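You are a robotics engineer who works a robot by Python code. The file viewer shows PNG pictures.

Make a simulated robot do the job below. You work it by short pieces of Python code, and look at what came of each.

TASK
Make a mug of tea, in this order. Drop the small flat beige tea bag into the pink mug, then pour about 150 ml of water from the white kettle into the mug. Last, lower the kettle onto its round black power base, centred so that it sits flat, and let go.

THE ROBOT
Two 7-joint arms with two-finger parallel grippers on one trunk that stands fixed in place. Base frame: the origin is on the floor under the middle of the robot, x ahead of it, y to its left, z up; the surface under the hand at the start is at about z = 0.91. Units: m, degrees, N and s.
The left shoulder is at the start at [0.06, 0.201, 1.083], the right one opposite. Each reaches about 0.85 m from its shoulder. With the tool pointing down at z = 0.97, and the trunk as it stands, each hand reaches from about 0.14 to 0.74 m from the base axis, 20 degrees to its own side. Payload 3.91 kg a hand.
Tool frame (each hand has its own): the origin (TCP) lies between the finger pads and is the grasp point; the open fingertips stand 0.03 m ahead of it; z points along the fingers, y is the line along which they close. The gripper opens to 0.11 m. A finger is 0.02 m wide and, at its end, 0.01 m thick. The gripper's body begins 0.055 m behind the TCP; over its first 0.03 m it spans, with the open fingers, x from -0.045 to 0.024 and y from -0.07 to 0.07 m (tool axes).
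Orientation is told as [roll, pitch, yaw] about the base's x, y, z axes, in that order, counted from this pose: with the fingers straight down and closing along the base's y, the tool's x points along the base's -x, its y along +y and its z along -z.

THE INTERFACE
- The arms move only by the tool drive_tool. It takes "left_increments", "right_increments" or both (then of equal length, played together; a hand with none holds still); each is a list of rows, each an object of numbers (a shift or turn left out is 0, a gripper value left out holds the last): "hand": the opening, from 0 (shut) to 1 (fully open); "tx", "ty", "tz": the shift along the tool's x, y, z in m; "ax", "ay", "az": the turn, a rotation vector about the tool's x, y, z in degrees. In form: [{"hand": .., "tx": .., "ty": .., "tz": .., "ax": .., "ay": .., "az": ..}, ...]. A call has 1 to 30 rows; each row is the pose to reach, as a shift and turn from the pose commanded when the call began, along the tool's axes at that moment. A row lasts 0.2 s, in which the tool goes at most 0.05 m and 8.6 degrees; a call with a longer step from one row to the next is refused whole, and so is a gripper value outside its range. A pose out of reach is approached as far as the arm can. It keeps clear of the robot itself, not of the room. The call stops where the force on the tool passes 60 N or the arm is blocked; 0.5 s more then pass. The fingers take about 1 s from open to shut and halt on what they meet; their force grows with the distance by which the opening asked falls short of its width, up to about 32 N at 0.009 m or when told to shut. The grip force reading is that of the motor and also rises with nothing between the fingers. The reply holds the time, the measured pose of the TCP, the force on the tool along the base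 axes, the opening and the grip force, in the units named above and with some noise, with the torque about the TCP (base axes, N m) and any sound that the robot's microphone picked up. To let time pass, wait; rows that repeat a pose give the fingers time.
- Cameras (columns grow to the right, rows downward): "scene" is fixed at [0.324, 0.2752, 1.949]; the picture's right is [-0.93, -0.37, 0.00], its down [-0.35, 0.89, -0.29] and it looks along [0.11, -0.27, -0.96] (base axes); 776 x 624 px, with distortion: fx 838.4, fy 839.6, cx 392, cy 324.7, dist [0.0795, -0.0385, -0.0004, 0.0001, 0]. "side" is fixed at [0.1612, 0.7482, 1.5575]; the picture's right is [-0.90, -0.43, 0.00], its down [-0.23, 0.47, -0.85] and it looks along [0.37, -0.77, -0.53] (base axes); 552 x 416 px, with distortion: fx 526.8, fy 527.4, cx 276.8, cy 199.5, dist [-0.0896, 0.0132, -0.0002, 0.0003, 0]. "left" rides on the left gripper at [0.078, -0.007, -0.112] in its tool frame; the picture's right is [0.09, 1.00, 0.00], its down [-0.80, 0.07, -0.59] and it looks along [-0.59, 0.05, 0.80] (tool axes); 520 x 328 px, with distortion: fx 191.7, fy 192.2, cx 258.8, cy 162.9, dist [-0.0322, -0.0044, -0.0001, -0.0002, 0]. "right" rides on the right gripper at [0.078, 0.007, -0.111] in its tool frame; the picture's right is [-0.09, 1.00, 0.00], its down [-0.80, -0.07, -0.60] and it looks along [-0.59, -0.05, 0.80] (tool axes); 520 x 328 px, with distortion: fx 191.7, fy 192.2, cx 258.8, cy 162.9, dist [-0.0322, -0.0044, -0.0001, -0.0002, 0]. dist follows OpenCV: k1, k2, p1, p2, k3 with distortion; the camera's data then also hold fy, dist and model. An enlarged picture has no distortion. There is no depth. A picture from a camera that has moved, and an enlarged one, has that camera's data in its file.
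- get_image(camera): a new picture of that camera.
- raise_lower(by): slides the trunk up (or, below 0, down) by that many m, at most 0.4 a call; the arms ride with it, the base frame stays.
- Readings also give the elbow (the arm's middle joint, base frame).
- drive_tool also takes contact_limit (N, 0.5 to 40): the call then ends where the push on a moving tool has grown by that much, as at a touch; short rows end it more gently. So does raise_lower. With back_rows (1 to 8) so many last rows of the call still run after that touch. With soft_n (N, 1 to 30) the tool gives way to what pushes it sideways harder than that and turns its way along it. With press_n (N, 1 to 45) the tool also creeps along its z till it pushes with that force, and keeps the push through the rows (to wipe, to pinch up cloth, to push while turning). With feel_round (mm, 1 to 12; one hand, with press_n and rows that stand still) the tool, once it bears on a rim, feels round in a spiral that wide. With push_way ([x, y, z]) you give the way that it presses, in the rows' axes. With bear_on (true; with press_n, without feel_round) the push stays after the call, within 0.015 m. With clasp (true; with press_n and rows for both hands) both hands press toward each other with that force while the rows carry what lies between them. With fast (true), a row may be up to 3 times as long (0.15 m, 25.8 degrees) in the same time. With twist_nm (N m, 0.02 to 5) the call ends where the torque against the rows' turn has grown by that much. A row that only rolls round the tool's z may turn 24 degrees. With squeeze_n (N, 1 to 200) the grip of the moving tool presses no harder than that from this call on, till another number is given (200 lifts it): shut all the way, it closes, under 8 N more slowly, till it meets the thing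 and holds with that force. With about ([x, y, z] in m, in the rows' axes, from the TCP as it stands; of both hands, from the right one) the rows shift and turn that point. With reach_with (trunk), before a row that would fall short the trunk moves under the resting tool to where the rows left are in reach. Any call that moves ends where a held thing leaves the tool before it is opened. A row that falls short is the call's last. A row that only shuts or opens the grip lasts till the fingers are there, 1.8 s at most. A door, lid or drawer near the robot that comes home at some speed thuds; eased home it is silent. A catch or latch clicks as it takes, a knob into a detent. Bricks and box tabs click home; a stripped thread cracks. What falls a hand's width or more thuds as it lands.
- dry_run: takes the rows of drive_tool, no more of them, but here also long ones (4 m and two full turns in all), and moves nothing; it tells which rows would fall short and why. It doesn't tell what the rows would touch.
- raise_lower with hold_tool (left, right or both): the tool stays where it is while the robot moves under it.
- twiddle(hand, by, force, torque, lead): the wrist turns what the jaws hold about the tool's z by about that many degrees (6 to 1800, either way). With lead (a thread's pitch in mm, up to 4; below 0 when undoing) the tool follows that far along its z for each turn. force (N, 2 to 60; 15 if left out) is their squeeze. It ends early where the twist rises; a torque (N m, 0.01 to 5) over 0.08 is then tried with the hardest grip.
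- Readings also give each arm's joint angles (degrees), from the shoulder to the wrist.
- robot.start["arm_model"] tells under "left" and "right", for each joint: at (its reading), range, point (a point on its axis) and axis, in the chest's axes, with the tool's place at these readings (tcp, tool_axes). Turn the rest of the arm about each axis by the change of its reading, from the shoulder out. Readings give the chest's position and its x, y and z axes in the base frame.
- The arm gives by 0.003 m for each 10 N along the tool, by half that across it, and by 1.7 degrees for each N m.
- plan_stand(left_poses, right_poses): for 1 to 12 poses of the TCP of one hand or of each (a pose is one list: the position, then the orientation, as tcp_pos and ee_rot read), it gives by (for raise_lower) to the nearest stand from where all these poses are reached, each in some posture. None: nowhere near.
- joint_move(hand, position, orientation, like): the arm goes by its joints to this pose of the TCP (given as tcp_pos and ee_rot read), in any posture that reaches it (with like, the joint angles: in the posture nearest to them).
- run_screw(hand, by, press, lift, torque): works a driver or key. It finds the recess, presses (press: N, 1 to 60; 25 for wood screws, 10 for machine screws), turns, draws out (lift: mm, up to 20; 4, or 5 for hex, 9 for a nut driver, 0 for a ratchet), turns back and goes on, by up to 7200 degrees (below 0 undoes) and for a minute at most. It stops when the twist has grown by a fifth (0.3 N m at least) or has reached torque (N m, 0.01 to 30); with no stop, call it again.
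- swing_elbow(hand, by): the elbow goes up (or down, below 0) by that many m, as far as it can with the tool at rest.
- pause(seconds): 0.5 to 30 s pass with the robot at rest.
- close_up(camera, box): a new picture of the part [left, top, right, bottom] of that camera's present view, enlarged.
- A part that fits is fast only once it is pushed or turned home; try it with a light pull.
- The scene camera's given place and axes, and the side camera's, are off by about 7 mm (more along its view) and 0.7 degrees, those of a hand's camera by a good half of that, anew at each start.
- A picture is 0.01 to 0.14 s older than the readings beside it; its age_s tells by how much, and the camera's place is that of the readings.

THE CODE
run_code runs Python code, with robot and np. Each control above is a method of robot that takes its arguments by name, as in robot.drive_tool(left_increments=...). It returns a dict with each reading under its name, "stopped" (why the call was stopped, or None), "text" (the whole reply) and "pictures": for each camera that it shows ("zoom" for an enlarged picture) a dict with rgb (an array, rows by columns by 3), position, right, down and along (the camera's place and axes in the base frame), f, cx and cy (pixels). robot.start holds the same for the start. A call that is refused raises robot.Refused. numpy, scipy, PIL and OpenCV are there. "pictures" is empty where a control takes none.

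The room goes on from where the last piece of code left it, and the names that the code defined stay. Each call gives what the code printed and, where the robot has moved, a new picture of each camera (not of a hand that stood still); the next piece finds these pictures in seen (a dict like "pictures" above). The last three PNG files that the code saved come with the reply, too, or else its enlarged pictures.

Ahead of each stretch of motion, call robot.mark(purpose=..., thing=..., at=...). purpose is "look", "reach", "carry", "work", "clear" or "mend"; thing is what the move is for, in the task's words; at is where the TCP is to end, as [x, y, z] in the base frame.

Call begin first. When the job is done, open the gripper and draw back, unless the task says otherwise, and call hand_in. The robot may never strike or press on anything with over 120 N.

Request:
begin()

```text
The code runs in /workdir/runs/start0.
t: 0.0
left_tcp_pos: [0.385, 0.2235, 1.24]
left_ee_rot: [0.0, 0.0, 0.1]
left_ft_force: [0.3, 0.3, 1.4]
left_torque: [-0.02, -0.03, 0.01]
left_opening: 0.1099
left_finger_force: 0.1
left_joint angles: [-19.6, 4.8, -2.0, 83.1, -19.1, 97.9, 15.9]
left_elbow: [0.0878, 0.3105, 1.4025]
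right_tcp_pos: [0.423, -0.1398, 1.2156]
right_ee_rot: [0.0, 0.0, 0.0]
right_ft_force: [0.0, 0.7, 0.4]
right_torque: [0.01, -0.01, 0.02]
right_opening: 0.11
right_finger_force: 0.0
right_joint angles: [-39.4, 16.0, -18.0, 79.9, -13.7, 92.3, 22.0]
right_elbow: [0.1335, -0.2543, 1.4051]
trunk travel left (down, up): [-0.527, 0.063]
chest position: [0.0009, -0.0003, 1.082]
chest axes: [[1.0, 0.0, -0.0014], [0.0, 1.0, -0.0002], [0.0014, 0.0002, 1.0]]
at 0 s; pictures: scene, right, left, side
```

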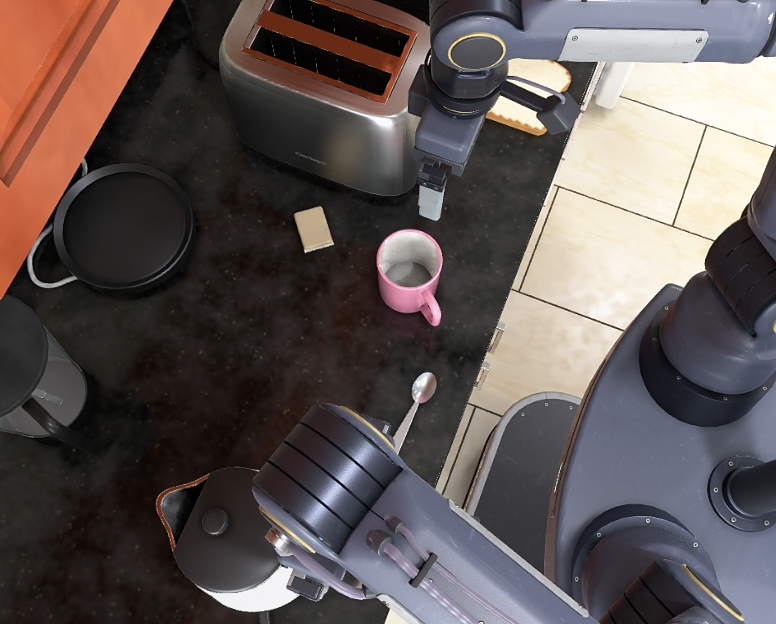

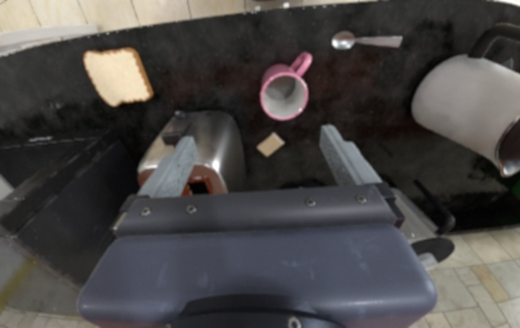

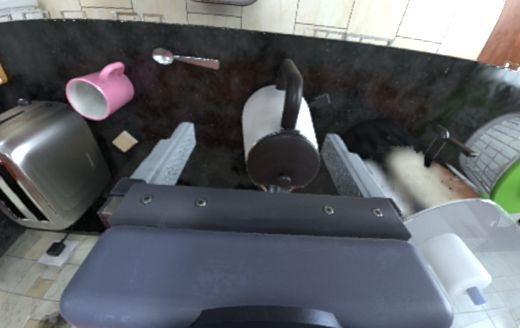

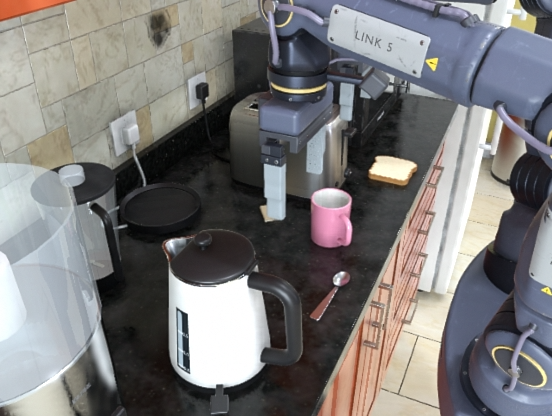

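```python
import numpy as np, cv2, json
from PIL import Image
S=robot.start
print(S.keys())
for k,v in S['pictures'].items():
    print(k,{a:(b if a!='rgb' else b.shape) for a,b in v.items()})
print(json.dumps(S['arm_model'],default=lambda o:np.array(o).tolist()))
z1=robot.close_up(camera='side',box=[140,210,340,416])
z2=robot.close_up(camera='side',box=[90,150,230,260])
z3=robot.close_up(camera='scene',box=[10,140,220,320])
print({a:(b if a!='rgb' else b.shape) for a,b in z1['pictures']['zoom'].items()})
```

```text
dict_keys(['stopped', 'text', 't', 'left_tcp_pos', 'left_ee_rot', 'left_ft_force', 'left_torque', 'left_opening', 'left_finger_force', 'left_joint angles', 'left_elbow', 'right_tcp_pos', 'right_ee_rot', 'right_ft_force', 'right_torque', 'right_opening', 'right_finger_force', 'right_joint angles', 'right_elbow', 'trunk travel left (down, up)', 'chest position', 'chest axes', 'pictures', 'arm_model'])
scene {'position': array([0.324 , 0.2752, 1.949 ]), 'right': array([-0.9299, -0.3677,  0.    ]), 'down': array([-0.3518,  0.8897, -0.2908]), 'along': array([ 0.107 , -0.2705, -0.9568]), 'f': 838.4, 'cx': 392.0, 'cy': 324.7, 'fy': 839.6, 'dist': array([ 0.0795, -0.0385, -0.0004,  0.0001,  0.    ]), 'model': 'radial', 'age_s': 0.104, 'rgb': (624, 776, 3)}
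right {'position': array([ 0.3445, -0.1336,  1.3266]), 'right': array([ 0.0882,  0.9961, -0.0012]), 'down': array([ 0.8011, -0.0703,  0.5944]), 'along': array([ 0.592 , -0.0534, -0.8042]), 'f': 191.7, 'cx': 258.8, 'cy': 162.9, 'fy': 192.2, 'dist': array([-0.0322, -0.0044, -0.0001, -0.0002,  0.    ]), 'model': 'radial', 'age_s': 0.024, 'rgb': (328, 520, 3)}
left {'position': array([0.3074, 0.2162, 1.3528]), 'right': array([-8.88e-02,  9.96e-01,  2.00e-04]), 'down': array([0.8012, 0.0713, 0.594 ]), 'along': array([ 0.5917,  0.0529, -0.8044]), 'f': 191.7, 'cx': 258.8, 'cy': 162.9, 'fy': 192.2, 'dist': array([-0.0322, -0.0044, -0.0001, -0.0002,  0.    ]), 'model': 'radial', 'age_s': 0.044, 'rgb': (328, 520, 3)}
side {'position': array([0.1612, 0.7482, 1.5575]), 'right': array([-0.9022, -0.4314,  0.    ]), 'down': array([-0.2269,  0.4746, -0.8504]), 'along': array([ 0.3669, -0.7672, -0.5261]), 'f': 526.8, 'cx': 276.8, 'cy': 199.5, 'fy': 527.4, 'dist': array([-0.0896,  0.0132, -0.0002,  0.0003,  0.    ]), 'model': 'radial', 'age_s': 0.063, 'rgb': (416, 552, 3)}
{"left": {"at": [-19.62, 4.82, -1.98, 83.07, -19.13, 97.93, 15.93], "range": [[-129.0, 129.0], [-84.0, 118.0], [-147.0, 147.0], [2.0, 152.0], [-164.0, 164.0], [-115.0, 115.0], [-172.0, 172.0]], "point": [[0.0587, 0.146, -0.1508], [0.0585, 0.2011, 0.0004], [0.0664, 0.2331, 0.0963], [0.0848, 0.3076, 0.3201], [0.1799, 0.2804, 0.334], [0.3819, 0.2227, 0.3637], [0.382, 0.2227, 0.2937]], "axis": [[-0.0013, 0.3427, 0.9395], [0.3362, 0.8849, -0.3223], [-0.0779, -0.3149, -0.9459], [0.3036, 0.8962, -0.3234], [-0.9521, 0.2721, -0.1397], [0.2747, 0.9615, 0.0011], [-0.002, -0.0006, 1.0]], "slides": [false, false, false, false, false, false, false], "tcp": [0.3823, 0.2228, 0.1587], "tool_axes": [[-1.0, 0.0001, -0.002], [0.0001, 1.0,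 0.0006], [0.002, 0.0006, -1.0]]}, "right": {"at": [-39.37, 16.03, -18.01, 79.93, -13.69, 92.29, 22.03], "range": [[-129.0, 129.0], [-84.0, 118.0], [-147.0, 147.0], [2.0, 152.0], [-164.0, 164.0], [-115.0, 115.0], [-172.0, 172.0]], "point": [[0.0587, -0.1464, -0.1509], [0.0585, -0.2017, 0.0003], [0.08, -0.2184, 0.0979], [0.1302, -0.2575, 0.3258], [0.2227, -0.2201, 0.33], [0.4192, -0.1405, 0.3388], [0.4193, -0.1405, 0.2688]], "axis": [[0.0013, 0.3431, -0.9393], [-0.6347, 0.7262, 0.2644], [0.2122, -0.1652, 0.9632], [-0.3738, 0.8969, 0.2362], [0.9261, 0.375, 0.0418], [-0.3753, 0.9269, -0.0003], [0.0017, 0.0004, -1.0]], "slides": [false, false, false, false, false, false, false], "tcp": [0.4195, -0.1404, 0.1338], "tool_axes": [[-1.0, -0.0002, -0.0017], [-0.0002, 1.0, 0.0004], [0.0017, 0.0004, -1.0]]}}
{'position': array([0.1612, 0.7482, 1.5575]), 'right': array([-0.9022, -0.4314,  0.    ]), 'down': array([-0.2269,  0.4746, -0.8504]), 'along': array([ 0.3669, -0.7672, -0.5261]), 'f': 1044.1, 'cx': 350.8, 'cy': -21.0, 'age_s': 0.063, 'rgb': (417, 552, 3)}
at 0 s; pictures: 002_zoom.png, 003_zoom.png, 004_zoom.png
```

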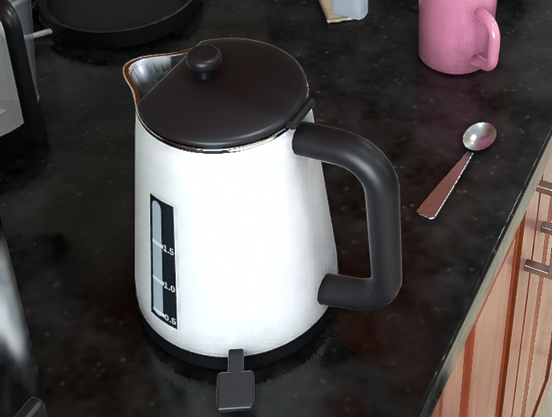

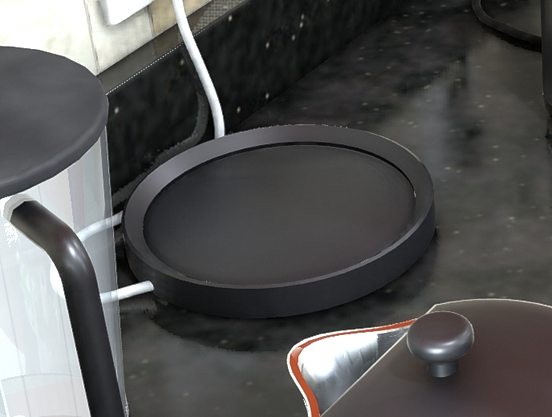

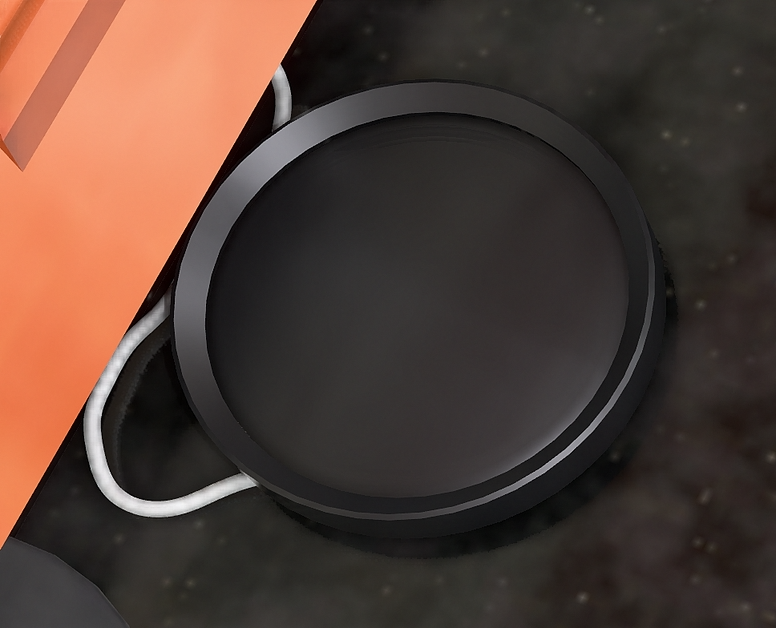

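```python
Z={}
def zoom(name,cam,box):
    r=robot.close_up(camera=cam,box=box); Z[name]=r['pictures']['zoom']; return Z[name]
Z['k_side']=z1['pictures']['zoom'];Z['b_side']=z2['pictures']['zoom'];Z['b_scene']=z3['pictures']['zoom']
zoom('m_scene','scene',[280,190,460,335])
zoom('m_side','side',[245,175,365,265])
zoom('k_scene','scene',[140,450,356,624])
```

```text
at 0 s; pictures: 005_zoom.png, 006_zoom.png, 007_zoom.png
```

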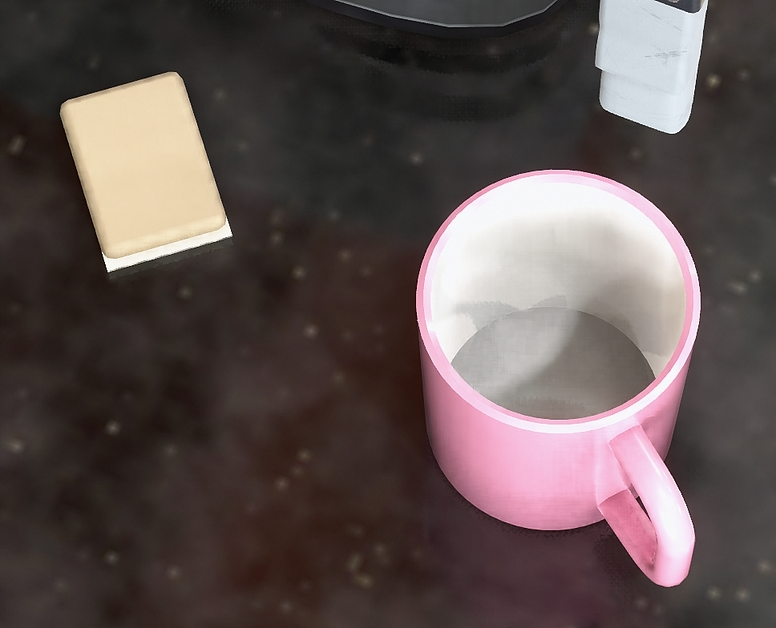

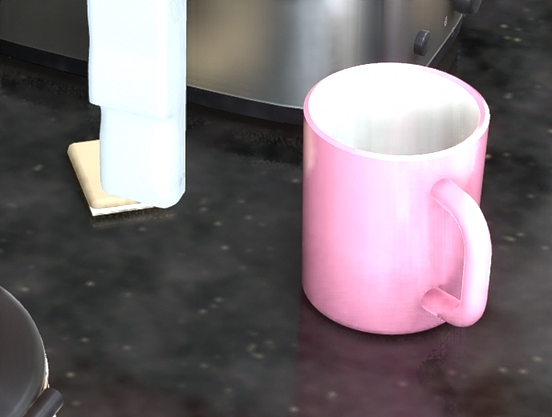

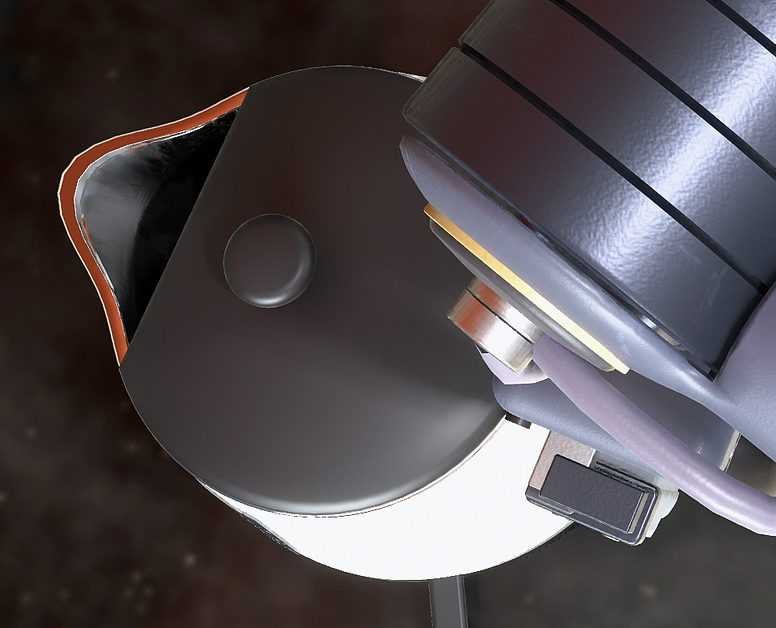

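```python
zoom('m_right','right',[200,45,380,165])
zoom('m_left','left',[35,50,205,160])
zoom('k_left','left',[170,50,410,202])
```

```text
at 0 s; pictures: 008_zoom.png, 009_zoom.png, 010_zoom.png
```

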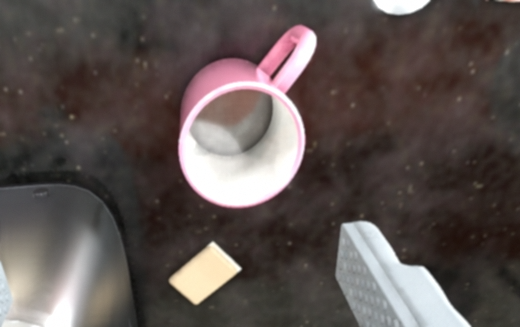

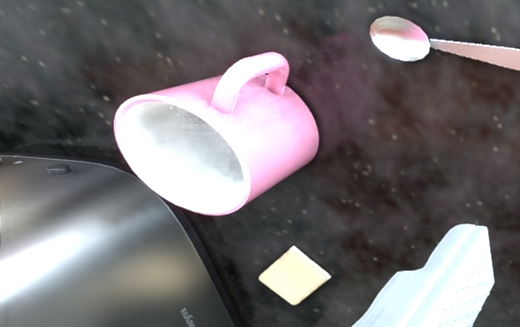

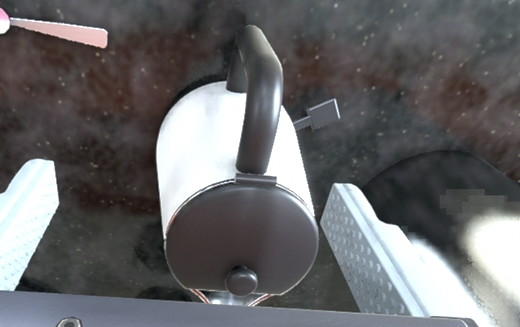

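```python
from scipy.spatial.transform import Rotation as Rot
from scipy.optimize import least_squares
np.set_printoptions(precision=4,suppress=True,linewidth=160)
def ray(p,u,v):
    fx=p['f'];fy=p.get('fy',fx)
    if 'dist' in p and p['dist'] is not None:
        K=np.array([[fx,0,p['cx']],[0,fy,p['cy']],[0,0,1]])
        x,y=cv2.undistortPoints(np.array([[[u,v]]],float),K,np.array(p['dist']))[0,0]
    else: x=(u-p['cx'])/fx;y=(v-p['cy'])/fy
    d=p['right']*x+p['down']*y+p['along']
    return np.array(p['position']),d/np.linalg.norm(d)
def proj(p,P):
    P=np.atleast_2d(P)-p['position']
    c=np.stack([P@p['right'],P@p['down'],P@p['along']],1)
    fx=p['f'];fy=p.get('fy',fx)
    x=c[:,0]/c[:,2];y=c[:,1]/c[:,2]
    if 'dist' in p and p['dist'] is not None:
        k1,k2,p1,p2,k3=p['dist'];r2=x*x+y*y;s=1+k1*r2+k2*r2**2+k3*r2**3
        x,y=x*s+2*p1*x*y+p2*(r2+2*x*x),y*s+p1*(r2+2*y*y)+2*p2*x*y
    return np.stack([x*fx+p['cx'],y*fy+p['cy']],1)
def onz(p,u,v,z):
    o,d=ray(p,u,v);return o+d*(z-o[2])/d[2]
def tri(obs):
    A=np.zeros((3,3));b=np.zeros(3);rs=[ray(*o) for o in obs]
    for o,d in rs:
        M=np.eye(3)-np.outer(d,d);A+=M;b+=M@o
    P=np.linalg.solve(A,b)
    return P,np.array([np.linalg.norm(np.cross(P-o,d)) for o,d in rs])
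# tea bag corners
print('tab corner A',tri([(Z['m_scene'],232,236),(Z['m_right'],213,242),(Z['m_left'],294,246)]))
print('tab corner B',tri([(Z['m_scene'],108,272),(Z['m_right'],242,270),(Z['m_left'],331,276),(Z['m_side'],93,215)]))
print('corner C',tri([(Z['m_scene'],60,104),(Z['m_right'],196,305),(Z['m_left'],294,306),(Z['m_side'],68,145)]))
print('corner D',tri([(Z['m_scene'],179,70),(Z['m_right'],168,280),(Z['m_left'],258,277)]))
print('knob',tri([(Z['k_scene'],269,260),(Z['k_left'],241,281),(Z['k_side'],204,55)]))
print('spout',tri([(Z['k_scene'],62,175),(Z['k_side'],123,66)]))
print('spoon',tri([(Z['k_left'],107,39),(Z['k_side'],425,215),(S['pictures']['right'],401,41)]))
```

```text
tab corner A (array([ 0.5616, -0.1093,  0.9036]), array([0.0138, 0.0095, 0.0047]))
tab corner B (array([ 0.587 , -0.0815,  0.9179]), array([0.015 , 0.0114, 0.0015, 0.0065]))
corner C (array([ 0.6219, -0.1259,  0.9214]), array([0.0145, 0.0114, 0.0019, 0.0065]))
corner D (array([ 0.5972, -0.1536,  0.9074]), array([0.0131, 0.0097, 0.0037]))
knob (array([0.4967, 0.2768, 1.1407]), array([0.0092, 0.008 , 0.0034]))
spout (array([0.5611, 0.2857, 1.1213]), array([0.0017, 0.0017]))
spoon (array([0.3878, 0.1337, 0.9121]), array([0.0063, 0.0046, 0.004 ]))
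at 0 s; pictures: none, as the robot has not moved
```

```python
zoom('f_side','side',[240,120,380,226])
zoom('f_scene','scene',[370,130,500,235])
zoom('fr_side','side',[310,60,402,130])
for h in ['left','right']:
    p=np.array(S[h+'_tcp_pos'])
    for s in (1,-1):
        P=p+[0,s*0.06,-0.03]
        print(h,s,[ (k,proj(Z[k],P)) for k in ['f_side','f_scene','fr_side']])
```

```text
left 1 [('f_side', array([[140.0081, 393.4449]])), ('f_scene', array([[-290.2306, 2576.0602]])), ('fr_side', array([[-198.641 ,  943.4791]]))]
left -1 [('f_side', array([[290.5874, 218.0871]])), ('f_scene', array([[  25.6674, 1794.4141]])), ('fr_side', array([[ 25.7528, 682.1606]]))]
right 1 [('f_side', array([[414.6106,   9.5104]])), ('f_scene', array([[361.7164, 389.2338]])), ('fr_side', array([[210.5724, 371.3389]]))]
right -1 [('f_side', array([[495.2368, -78.5879]])), ('f_scene', array([[ 607.6137, -197.7889]])), ('fr_side', array([[330.7218, 240.0546]]))]
at 0 s; pictures: 011_zoom.png, 012_zoom.png, 013_zoom.png
```

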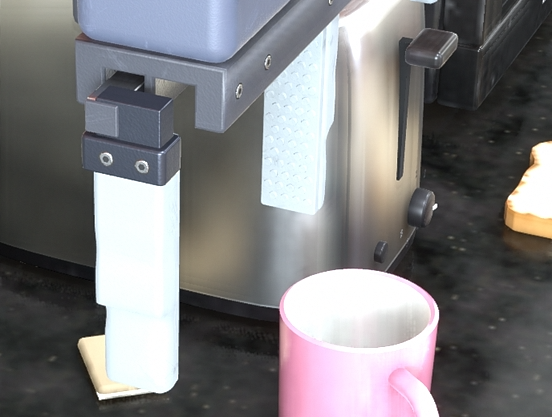

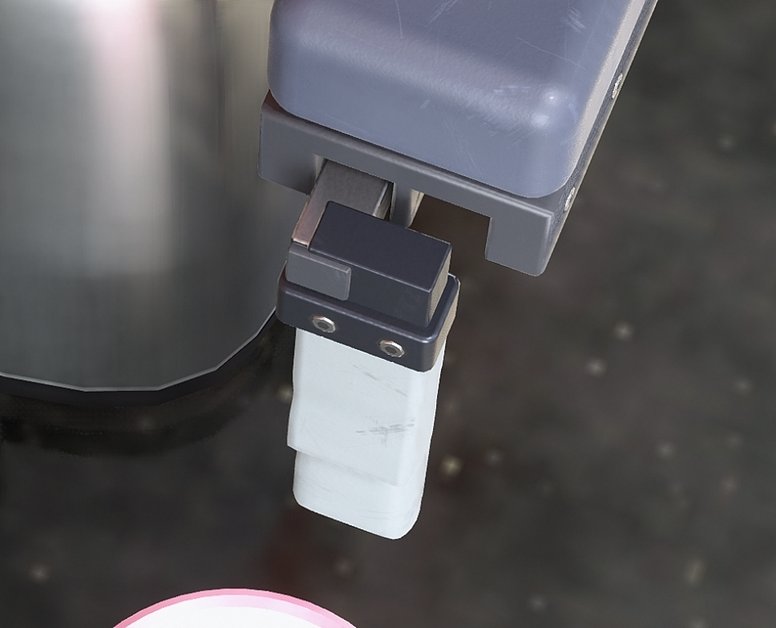

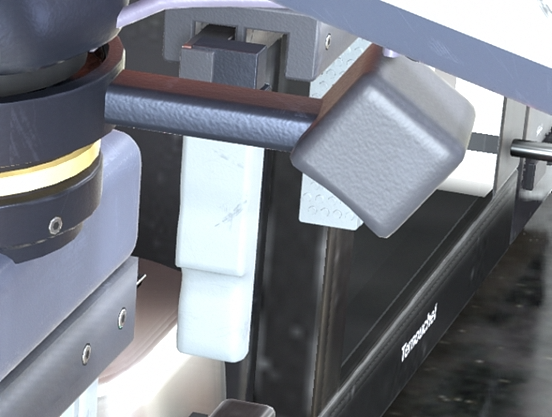

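```python
zoom('g_side','side',[145,300,255,383])
zoom('h_side','side',[195,255,345,368])
zoom('h_left','left',[235,52,365,134])
```

```text
at 0 s; pictures: 014_zoom.png, 015_zoom.png, 016_zoom.png
```

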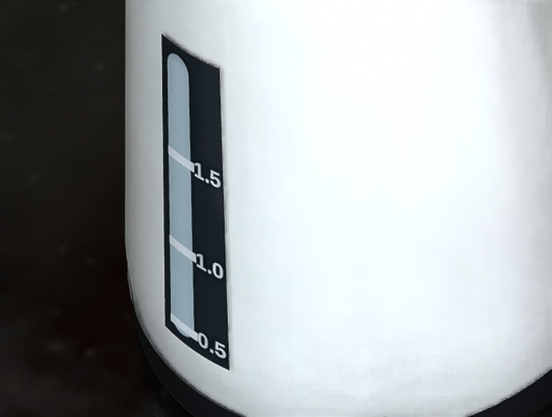

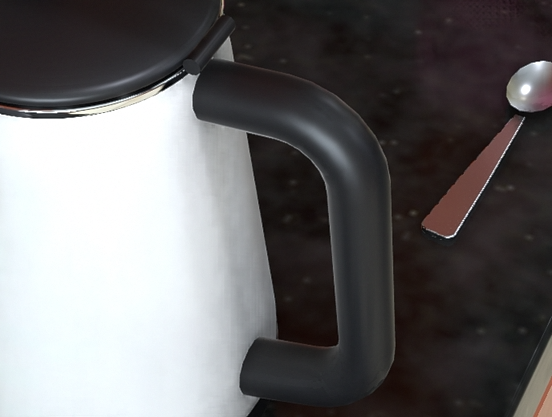

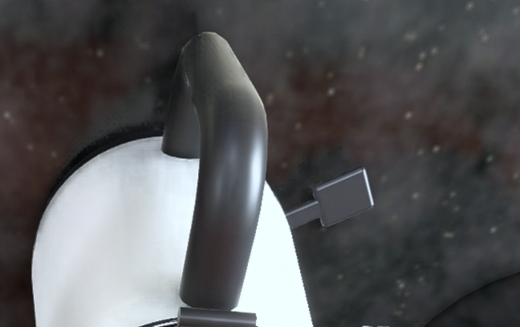

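```python
zoom('s_side','side',[280,255,380,330])
zoom('s_scene','scene',[360,355,490,460])
zoom('s_right','right',[320,10,420,73])
zoom('s_left','left',[135,27,235,90])
zoom('br_side','side',[345,135,445,210])
zoom('br_scene','scene',[465,45,595,150])
zoom('br_right','right',[60,40,180,116])
zoom('sw_side','side',[170,346,262,416])
zoom('k_right','right',[330,15,520,185])
def sheet(names,fn,cols=2):
    ims=[Z[n]['rgb'] for n in names];H=max(i.shape[0] for i in ims);W=max(i.shape[1] for i in ims)
    W=int(np.ceil(W/100)*100);H=int(np.ceil(H/100)*100)
    rows=(len(ims)+cols-1)//cols
    o=np.zeros((H*rows,W*cols,3),np.uint8)
    for k,i in enumerate(ims): o[(k//cols)*H:(k//cols)*H+i.shape[0],(k%cols)*W:(k%cols)*W+i.shape[1]]=i
    Image.fromarray(o).save(fn);print(fn,names,'cell',W,H)
sheet(['s_side','s_right','s_left','br_side'],'a.png')
sheet(['br_right','sw_side','k_right'],'b.png')
sheet(['s_scene','br_scene'],'c.png')
```

```text
a.png ['s_side', 's_right', 's_left', 'br_side'] cell 600 500
b.png ['br_right', 'sw_side', 'k_right'] cell 600 500
c.png ['s_scene', 'br_scene'] cell 800 700
at 0 s; pictures: a.png, b.png, c.png
```

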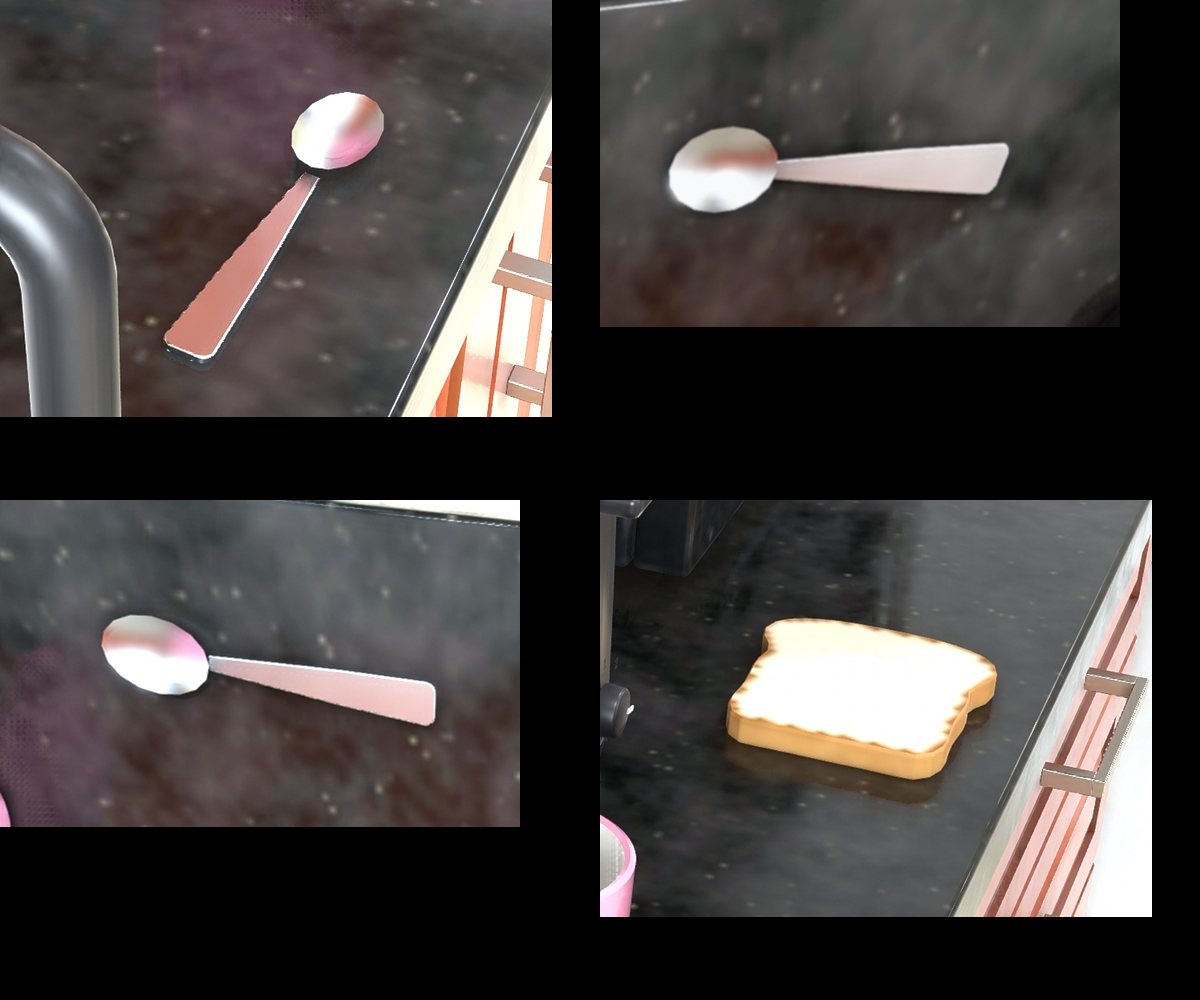

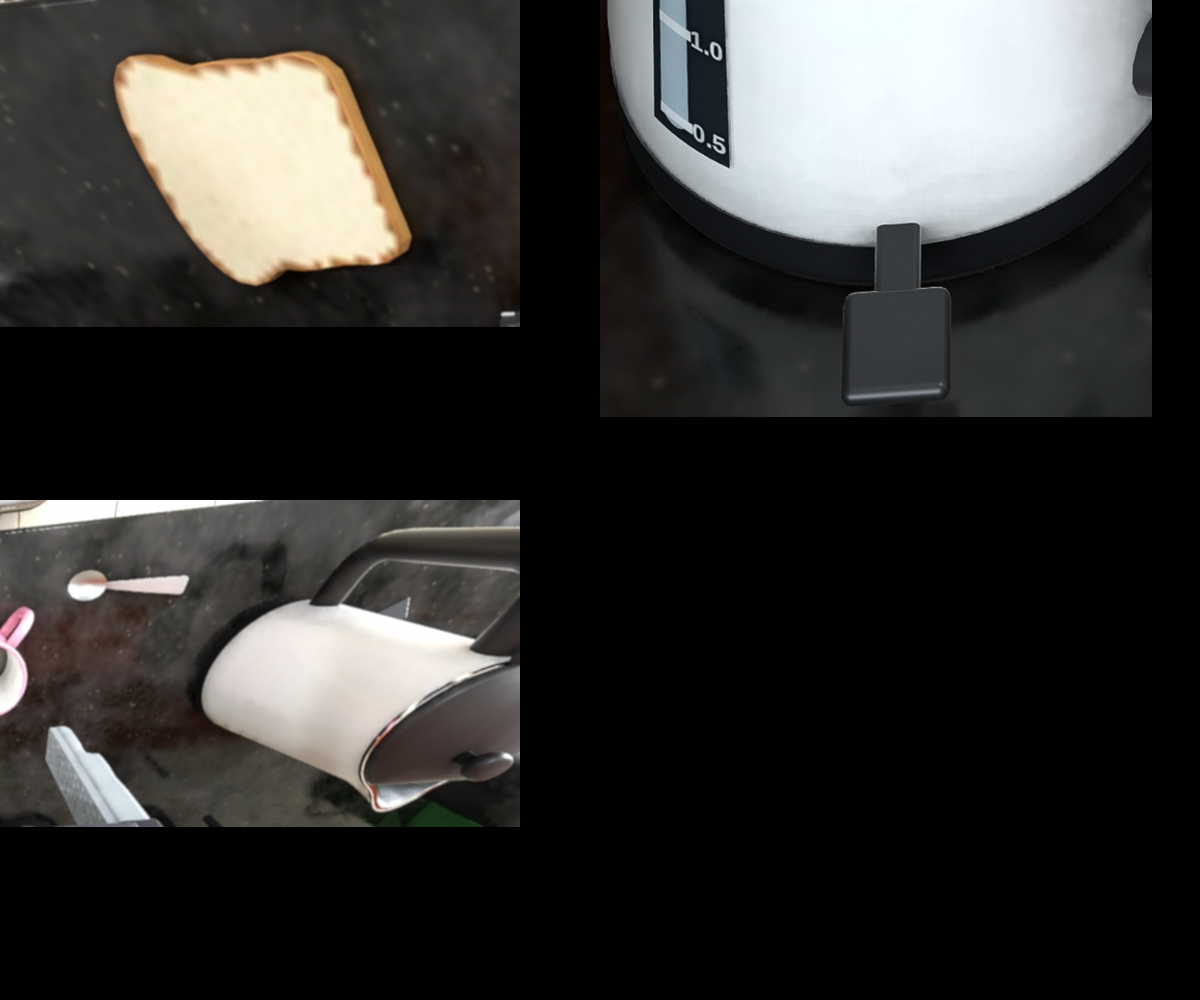

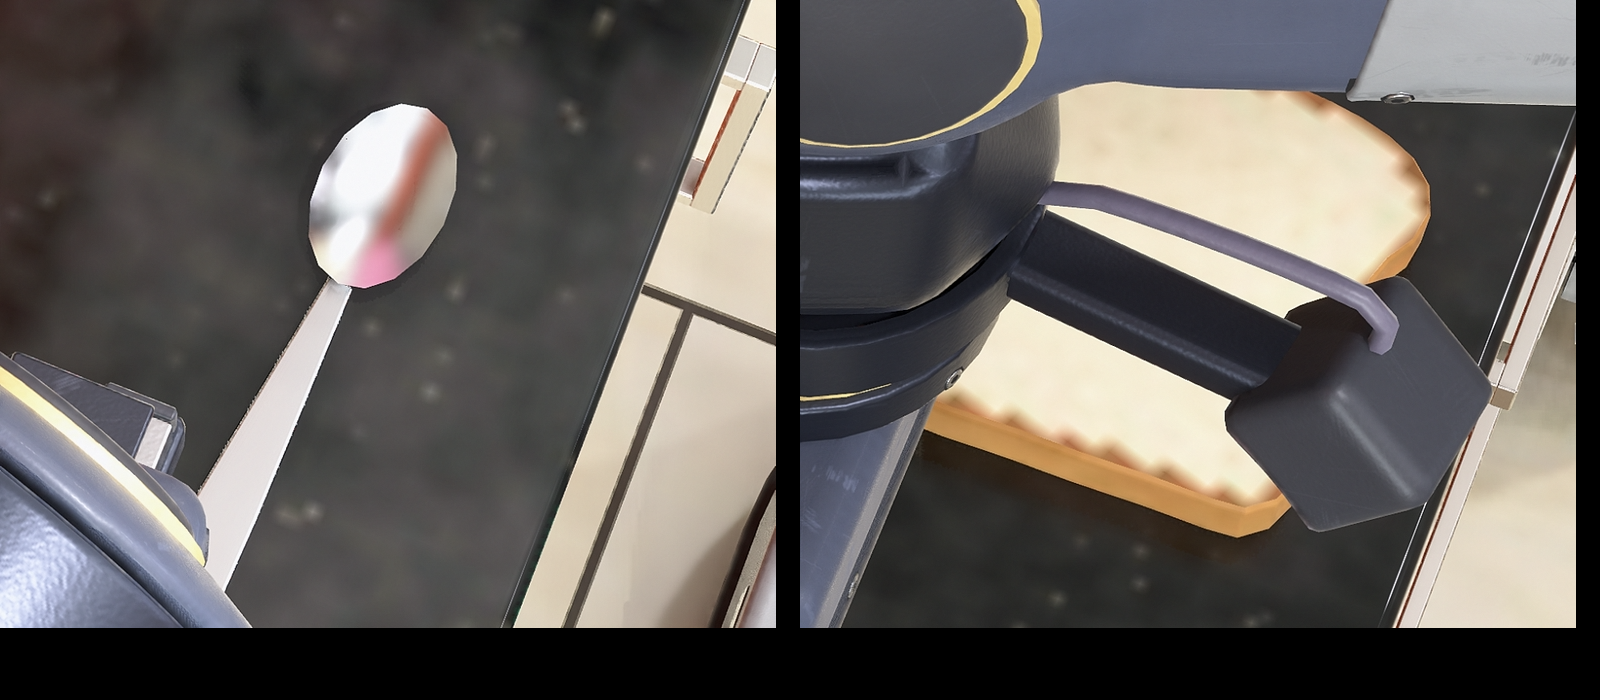

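```python
CAMS=['scene','side','left','right']
def camof(n): return n.split('_')[1]
def corr(p,c):
    R=np.stack([p['right'],p['down'],p['along']],1)
    R2=R@Rot.from_rotvec(c[3:]).as_matrix()
    q=dict(p);q['position']=p['position']+R@c[:3];q['right'],q['down'],q['along']=R2.T
    return q
LP=np.array(S['left_tcp_pos']);RP=np.array(S['right_tcp_pos'])
known=[(LP+[0,.065,-.03],'f_side',137,389),(LP+[0,-.055,-.03],'f_side',288.5,209.5),
 (RP+[0,.065,-.03],'f_scene',349,524),(RP+[0,.065,-.03],'fr_side',208,357.5),(RP+[0,-.055,-.03],'fr_side',329,226)]
pts={
'tA':[('m_scene',232,236),('m_right',213,242),('m_left',294,246)],
'tB':[('m_scene',108,272),('m_right',242,270),('m_left',331,276),('m_side',93,215)],
'tC':[('m_scene',61,105),('m_right',196,305),('m_left',294,306),('m_side',68,145)],
'tD':[('m_scene',179,72),('m_right',168,280),('m_left',258,277)],
'knob':[('k_scene',269,260),('k_left',241,281),('k_side',204,57),('k_right',487,266)],
'spend':[('s_side',188,352),('s_right',402,168),('s_left',435,204)],
'spneck':[('s_side',312,175),('s_right',177,170),('s_left',209,163),('s_scene',342,284)],
'spbowl':[('s_side',337.5,131),('s_right',123,169.5),('s_left',155.5,155),('s_scene',383,196)],
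'speck1':[('s_side',291,284),('s_right',297,126),('s_left',322,141),('s_scene',302,513)],
'speck2':[('s_side',472,80),('s_right',41,80),('s_left',95,63),('s_scene',573,118)],
'sw':[('sw_side',296,341),('h_left',344,197)],
'bread':[('br_side',322,279),('br_scene',440,536),('br_right',343,70)],
'spout':[('k_scene',62,175),('k_side',123,68),('k_right',379,311)],
}
circ={
'mug':{'m_scene':[(416,300),(558,170),(701,303),(558,434),(457,208),(659,208),(458,394),(659,396)],
       'm_side':[(303,110),(396,62),(490,114),(397,161)],
       'm_right':[(178,150),(242,82),(305,142),(240,208)],
       'm_left':[(114,125),(150,95),(250,185),(215,215)]},
'basein':{'b_scene':[(205,320),(440,113),(629,280),(395,498),(290,160),(560,425),(240,421),(581,166)],
       'b_side':[(143,228),(300,142),(416,200),(250,279)]},
}
c0={'mug':[0.45,-0.08,1.0,0.04],'basein':[0.8,0,0.93,0.075]}
def unpack(x):
    C={c:x[6*i:6*i+6] for i,c in enumerate(CAMS)};k=24
    P={}
    for n in pts: P[n]=x[k:k+3];k+=3
    Ci={}
    for n in circ: Ci[n]=x[k:k+4];k+=4
    return C,P,Ci
def res(x,verbose=False):
    C,P,Ci=unpack(x);r=[]
    for c in CAMS:
        s=1 if c in('scene','side') else .55
        r+=list(C[c][:3]/(np.array([.007,.007,.012])*s))+list(C[c][3:]/(np.radians(.7)*s))
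    cache={}
    def G(n):
        if n not in cache: cache[n]=corr(Z[n],C[camof(n)])
        return cache[n]
    def pe(X,n,u,v,s):
        q=G(n);d=np.linalg.norm(X-q['position'])
        return (proj(q,X)[0]-[u,v])/q['f']*((X-q['position'])@q['along'])/s
    for X,n,u,v in known:
        e=pe(X,n,u,v,.001);r+=list(e)
        if verbose:print('known',n,e)
    for k,ob in pts.items():
        es=[pe(P[k],n,u,v,.001) for n,u,v in ob]
        for e in es:r+=list(e)
        if verbose:print(k,P[k],np.round([np.linalg.norm(e) for e in es],1))
    for k,ob in circ.items():
        es=[]
        for n,l in ob.items():
            for u,v in l:
                X=onz(G(n),u,v,Ci[k][2]);es.append((np.linalg.norm(X[:2]-Ci[k][:2])-Ci[k][3])/.001)
        r+=es
        if verbose:print(k,Ci[k],np.round(es,1))
    return np.array(r)
def BA():
    global CC,PP,CI
    x0=np.concatenate([np.zeros(24)]+[tri([(Z[n],u,v) for n,u,v in ob])[0] for ob in pts.values()]+[c0[k] for k in circ])
    sol=least_squares(res,x0,loss='soft_l1',f_scale=2,x_scale=0.01)
    res(sol.x,True);CC,PP,CI=unpack(sol.x)
    for c in CAMS:print(c,CC[c][:3],np.degrees(CC[c][3:]))
BA()
def G(n): return corr(Z[n],CC[camof(n)])
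```

```text
known f_side [-0.3784 -0.193 ]
known f_side [-0.0826  0.1867]
known f_scene [0.2614 0.1786]
known fr_side [0.1245 0.0429]
known fr_side [ 0.0222 -0.2309]
tA [ 0.5608 -0.115   0.9144] [0.2 0.2 0.1]
tB [ 0.5911 -0.0891  0.9162] [0.1 0.6 1.  0.3]
tC [ 0.627  -0.1346  0.9187] [0.4 0.6 0.2 0.8]
tD [ 0.5975 -0.16    0.9156] [0.4 0.4 0.2]
knob [0.5035 0.2685 1.1321] [0.5 0.3 0.6 0.3]
spend [0.3877 0.1359 0.9137] [0.3 0.2 0.4]
spneck [0.3797 0.0445 0.9168] [1.1 0.9 0.8 0.7]
spbowl [0.3782 0.0234 0.9187] [0.8 0.5 0.4 0.1]
speck1 [0.3695 0.0908 0.9113] [0.9 0.7 1.8 0.4]
speck2 [ 0.3473 -0.0088  0.9193] [ 7.7  3.8 16.   1.5]
sw [0.4358 0.3651 0.9361] [0.1 0.1]
bread [ 0.3608 -0.3731  0.912 ] [1.2 0.5 0.6]
spout [0.5731 0.2696 1.1028] [0.6 0.6 0.6]
mug [ 0.4478 -0.0972  1.0061  0.04  ] [-0.3 -0.3  0.1  0.1 -0.3  0.2 -0.3  0.1  0.3  0.4 -0.5  0.8  0.4 -0.1  0.4  0.1  0.1 -0.6 -0.7  0. ]
basein [ 0.8208 -0.0304  0.9321  0.0783] [ 0.5 -0.7  0.9  1.6  0.5 -1.3 -0.1  1.1  0.6 -2.3  0.5 -3.4]
scene [-0.0014 -0.0038  0.0036] [ 0.9998  0.1491 -0.3207]
side [0.0005 0.0055 0.0072] [ 0.105  -0.1125  0.5106]
left [-0.0011  0.0012 -0.0025] [-0.2016 -0.3634  0.053 ]
right [ 0.0041  0.0001 -0.0092] [ 0.0016 -0.2599 -0.048 ]
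at 0 s; pictures: none, as the robot has not moved
```

```python
del pts['speck2']
circ['basein']['b_side']=[(143,228),(416,200)]
BA()
def circle(c,r,z,n=90):
    a=np.linspace(0,2*np.pi,n);return np.stack([c[0]+r*np.cos(a),c[1]+r*np.sin(a),np.full(n,z)],1)
def fitc(P):
    s=least_squares(lambda x:np.linalg.norm(P[:,:2]-x[:2],axis=1)-x[2],[*P[:,:2].mean(0),.05]);return s.x,s.fun
# kettle bottom
for z in (0.91,0.914):
    P=np.array([onz(G('sw_side'),u,v,z) for u,v in [(30,160),(90,230),(170,272),(260,287),(400,268),(480,228),(550,170)]]+[onz(G('k_right'),u,v,z) for u,v in [(191,190),(215,135),(270,103)]]+[onz(G('h_left'),u,v,z) for u,v in [(60,175),(100,138),(150,122)]])
    print(z,fitc(P))
# lid
for z in (1.095,1.1,1.105,1.11):
    P=np.array([onz(G('k_scene'),u,v,z) for u,v in [(250,87),(340,65),(120,367),(160,445),(320,514),(440,478),(500,420)]]+[onz(G('k_side'),u,v,z) for u,v in [(230,38),(309,88),(220,148),(138,105)]]+[onz(G('k_left'),u,v,z) for u,v in [(166,245),(318,240)]])
    print(z,fitc(P))
print('hinge',tri([(G('h_side'),192,68),(G('h_left'),256,318)]),tri([(G('h_side'),229,20),(G('h_left'),178,314)]))
print('handle top root',tri([(G('h_side'),206,88),(G('h_left'),209,297)]))
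```

```text
known f_side [-0.1426 -0.1725]
known f_side [-0.0897  0.4635]
known f_scene [-0.1895  0.1697]
known fr_side [ 0.2526 -0.0785]
known fr_side [ 0.219  -0.4975]
tA [ 0.5616 -0.1157  0.9102] [0.2 0.2 0.2]
tB [ 0.592  -0.0895  0.912 ] [0.2 0.7 0.8 0.1]
tC [ 0.6285 -0.1355  0.9141] [0.4 0.4 0.3 0.5]
tD [ 0.5987 -0.1611  0.9113] [0.3 0.4 0.2]
knob [0.5034 0.2705 1.1315] [0.8 0.1 0.7 0.4]
spend [0.3864 0.1372 0.9112] [0.7 0.3 0.8]
spneck [0.3785 0.0452 0.914 ] [0.7 0.6 0.4 0.6]
spbowl [0.3771 0.0238 0.9159] [0.4 0.7 0.2 0.2]
speck1 [0.3681 0.0918 0.9086] [0.4 0.4 1.3 0.6]
sw [0.4348 0.3679 0.934 ] [0.2 0.2]
bread [ 0.3599 -0.3762  0.908 ] [1.1 0.5 0.4]
spout [0.5736 0.2719 1.1018] [0.5 0.4 0.5]
mug [ 0.4476 -0.0978  1.0036  0.0403] [-0.2 -0.4  0.2  0.2 -0.3  0.1 -0.2  0.2  0.4  0.4 -0.4  0.2  0.8  0.   0.2  0.  -0.4 -0.5 -0.3 -0.1]
basein [ 0.8241 -0.0303  0.9271  0.0795] [ 0.2 -1.   0.4  1.   0.2 -1.9 -0.4  0.7  0.1  0.3]
scene [-0.0013 -0.0044 -0.0024] [ 0.8987  0.1652 -0.3709]
side [0.0003 0.0015 0.0003] [-0.2344 -0.1224  0.2775]
left [-0.      0.0003 -0.0034] [-0.201  -0.2443  0.1026]
right [ 0.0019 -0.0001 -0.0099] [ 0.107  -0.1217 -0.0462]
0.91 (array([0.4921, 0.2671, 0.0821]), array([ 0.    ,  0.0002,  0.0005,  0.0001, -0.0001, -0.0009, -0.0006, -0.0015,  0.0064, -0.    , -0.0042, -0.0008,  0.0008]))
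0.914 (array([0.4921, 0.2674, 0.0841]), array([-0.0013, -0.0001,  0.0009,  0.0009,  0.0008, -0.0003, -0.0006, -0.0007,  0.0077, -0.0002, -0.0053, -0.0017, -0.0002]))
1.095 (array([0.4942, 0.2672, 0.0614]), array([-0.0045, -0.0047,  0.0007,  0.0023,  0.0023,  0.0017,  0.0003,  0.0145,  0.0014, -0.0108, -0.0034, -0.0059,  0.0061]))
1.1 (array([0.4927, 0.2684, 0.0606]), array([-0.0029, -0.0029,  0.0006,  0.0018,  0.0014,  0.001 , -0.0001,  0.01  ,  0.0009, -0.0061, -0.0029, -0.0042,  0.0037]))
1.105 (array([0.4912, 0.2696, 0.0599]), array([-0.0014, -0.0013,  0.0004,  0.0012,  0.0004,  0.0002, -0.0006,  0.0053,  0.0006, -0.0014, -0.0021, -0.0026,  0.0013]))
1.11 (array([0.4897, 0.2709, 0.0593]), array([ 0.0001,  0.0003,  0.0002,  0.0005, -0.0007, -0.0007, -0.0011,  0.0006,  0.0006,  0.0032, -0.0011, -0.0009, -0.0011]))
hinge (array([0.428 , 0.2853, 1.1089]), array([0.0001, 0.0001])) (array([0.4281, 0.2562, 1.1099]), array([0.0002, 0.0002]))
handle top root (array([0.4309, 0.2709, 1.0875]), array([0.0003, 0.0003]))
at 0 s; pictures: none, as the robot has not moved
```

```python
def ony(p,u,v,y):
    o,d=ray(p,u,v);return o+d*(y-o[1])/d[1]
for u,v in [(206,88),(250,100),(290,112),(325,130),(350,160),(359,200),(362,260),(366,340),(360,368),(335,378),(290,372),(250,367)]:
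    print('side',ony(G('h_side'),u,v,0.2707))
for u,v in [(325,600),(355,565),(385,546),(450,546),(515,550),(515,620),(492,648)]:
    print('right',ony(G('k_right'),u,v,0.2707))
def width(p,a,b,P):
    o,d1=ray(p,*a);_,d2=ray(p,*b);return np.arccos(d1@d2)*np.linalg.norm(P-o)
print('w vert side',width(G('h_side'),(331,260),(393,257),np.array([.37,.27,1.02])))
print('w top side',width(G('h_side'),(258,68),(244,132),np.array([.41,.27,1.085])))
print('w top left',width(G('h_left'),(187,250),(250,255),np.array([.41,.27,1.085])),width(G('h_left'),(198,160),(267,165),np.array([.385,.27,1.08])))
print('w vert right',width(G('k_right'),(450,527),(450,567),np.array([.37,.27,1.0])))
sc=corr(S['pictures']['scene'],CC['scene']);sd=corr(S['pictures']['side'],CC['side'])
# cabinet edge
for z in (1.35,1.4,1.45,1.5):
    print(z,onz(sc,173,0,z),onz(sc,0,298,z),onz(sd,0,30,z),onz(sd,70,16,z))
print('jug lid',tri([(sc,-12,355),(sd,73,183)]))
print('jug handle top',tri([(sc,30,405),(sd,93,207)]),'low',tri([(sc,82,443),(sd,118,272)]))
for u,v in [(245,150),(380,196),(415,188)]: print('toaster foot',onz(sc,u,v,.91))
print('toaster top',[onz(sc,u,v,1.09) for u,v in [(245,52),(387,102)]])
print('counter edge',onz(sc,510,290,.91),onz(sc,440,480,.91))
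```

```text
side [0.4307 0.2707 1.0872]
side [0.4123 0.2707 1.0881]
side [0.396  0.2707 1.0884]
side [0.3819 0.2707 1.0851]
side [0.3718 0.2707 1.0744]
side [0.368  0.2707 1.0562]
side [0.3664 0.2707 1.0262]
side [0.3642 0.2707 0.9841]
side [0.3665 0.2707 0.9672]
side [0.3773 0.2707 0.9563]
side [0.3972 0.2707 0.95  ]
side [0.4155 0.2707 0.9442]
right [0.8947 0.2707 1.2561]
right [0.8185 0.2707 1.2403]
right [0.7686 0.2707 1.2363]
right [0.7139 0.2707 1.2497]
right [0.6751 0.2707 1.2617]
right [0.7212 0.2707 1.2927]
right [0.7565 0.2707 1.304 ]
w vert side 0.023574190428569394
w top side 0.02389525358944776
w top left 0.023781607653942584 0.024813221104656346
w vert right 0.029694833958262924
1.35 [ 0.6752 -0.1062  1.35  ] [0.6764 0.1822 1.35  ] [0.9478 0.1673 1.35  ] [0.9042 0.0501 1.35  ]
1.4 [ 0.6463 -0.0748  1.4   ] [0.6473 0.1897 1.4   ] [0.7568 0.3083 1.4   ] [0.7238 0.2196 1.4   ]
1.45 [ 0.6174 -0.0434  1.45  ] [0.6183 0.1972 1.45  ] [0.5658 0.4494 1.45  ] [0.5434 0.3891 1.45  ]
1.5 [ 0.5884 -0.012   1.5   ] [0.5893 0.2047 1.5   ] [0.3748 0.5904 1.5   ] [0.363  0.5586 1.5   ]
jug lid (array([0.7986, 0.2081, 1.1135]), array([0.0052, 0.0052]))
jug handle top (array([0.7375, 0.2356, 1.0988]), array([0.0015, 0.0015])) low (array([0.7119, 0.2444, 0.9799]), array([0.0051, 0.0051]))
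toaster foot [ 0.7312 -0.2     0.91  ]
toaster foot [ 0.5311 -0.2057  0.91  ]
toaster foot [ 0.491 -0.235  0.91 ]
toaster top [array([ 0.7156, -0.2369,  1.09  ]), array([ 0.5337, -0.2385,  1.09  ])]
counter edge [ 0.3201 -0.1432  0.91  ] [0.3175 0.1236 0.91  ]
at 0 s; pictures: none, as the robot has not moved
```

```python
def sh(p,d):
    q=dict(p);q['position']=p['position']-d;return q
a=sh(G('f_side'),LP);b=sh(G('f_scene'),RP)
for n,pa,pb in [('bl',(76,103),(259,177)),('br',(222,132),(541,277)),('tr',(224,70),(552,213)),('tl',(75,40),(262,112)),('screw',(106,159),(323,324)),('screw2',(142,167),(390,348)),('step',(97,302),(288,445)),('root',(94,172),(297,327))]:
    print(n,tri([(a,*pa),(b,*pb)]))
zoom('t_scene','scene',[205,0,465,210])
zoom('t_side','side',[215,80,385,208])
zoom('t_right','right',[120,95,300,208])
zoom('tb_scene','scene',[250,178,380,283])
zoom('tb_side','side',[222,180,314,249])
zoom('tb_left','left',[82,114,168,168])
zoom('tb_right','right',[228,118,314,172])
sheet(['t_scene','tb_scene'],'a.png');sheet(['t_side','t_right'],'b.png');sheet(['tb_side','tb_left','tb_right'],'c.png')
```

```text
bl (array([0.0231, 0.0546, 0.0551]), array([0.0003, 0.0003]))
br (array([-0.0226,  0.0549,  0.0559]), array([0.0005, 0.0005]))
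tr (array([-0.0225,  0.054 ,  0.0743]), array([0.0005, 0.0005]))
tl (array([0.0231, 0.0545, 0.0746]), array([0.0002, 0.0002]))
screw (array([0.0059, 0.0708, 0.0487]), array([0.0001, 0.0001]))
screw2 (array([-0.0051,  0.0707,  0.0485]), array([0.0001, 0.0001]))
step (array([ 0.0105,  0.069 , -0.0002]), array([0.0001, 0.0001]))
root (array([0.0101, 0.0701, 0.0433]), array([0.0001, 0.0001]))
a.png ['t_scene', 'tb_scene'] cell 800 700
b.png ['t_side', 't_right'] cell 600 500
c.png ['tb_side', 'tb_left', 'tb_right'] cell 600 500
at 0 s; pictures: a.png, b.png, c.png
```

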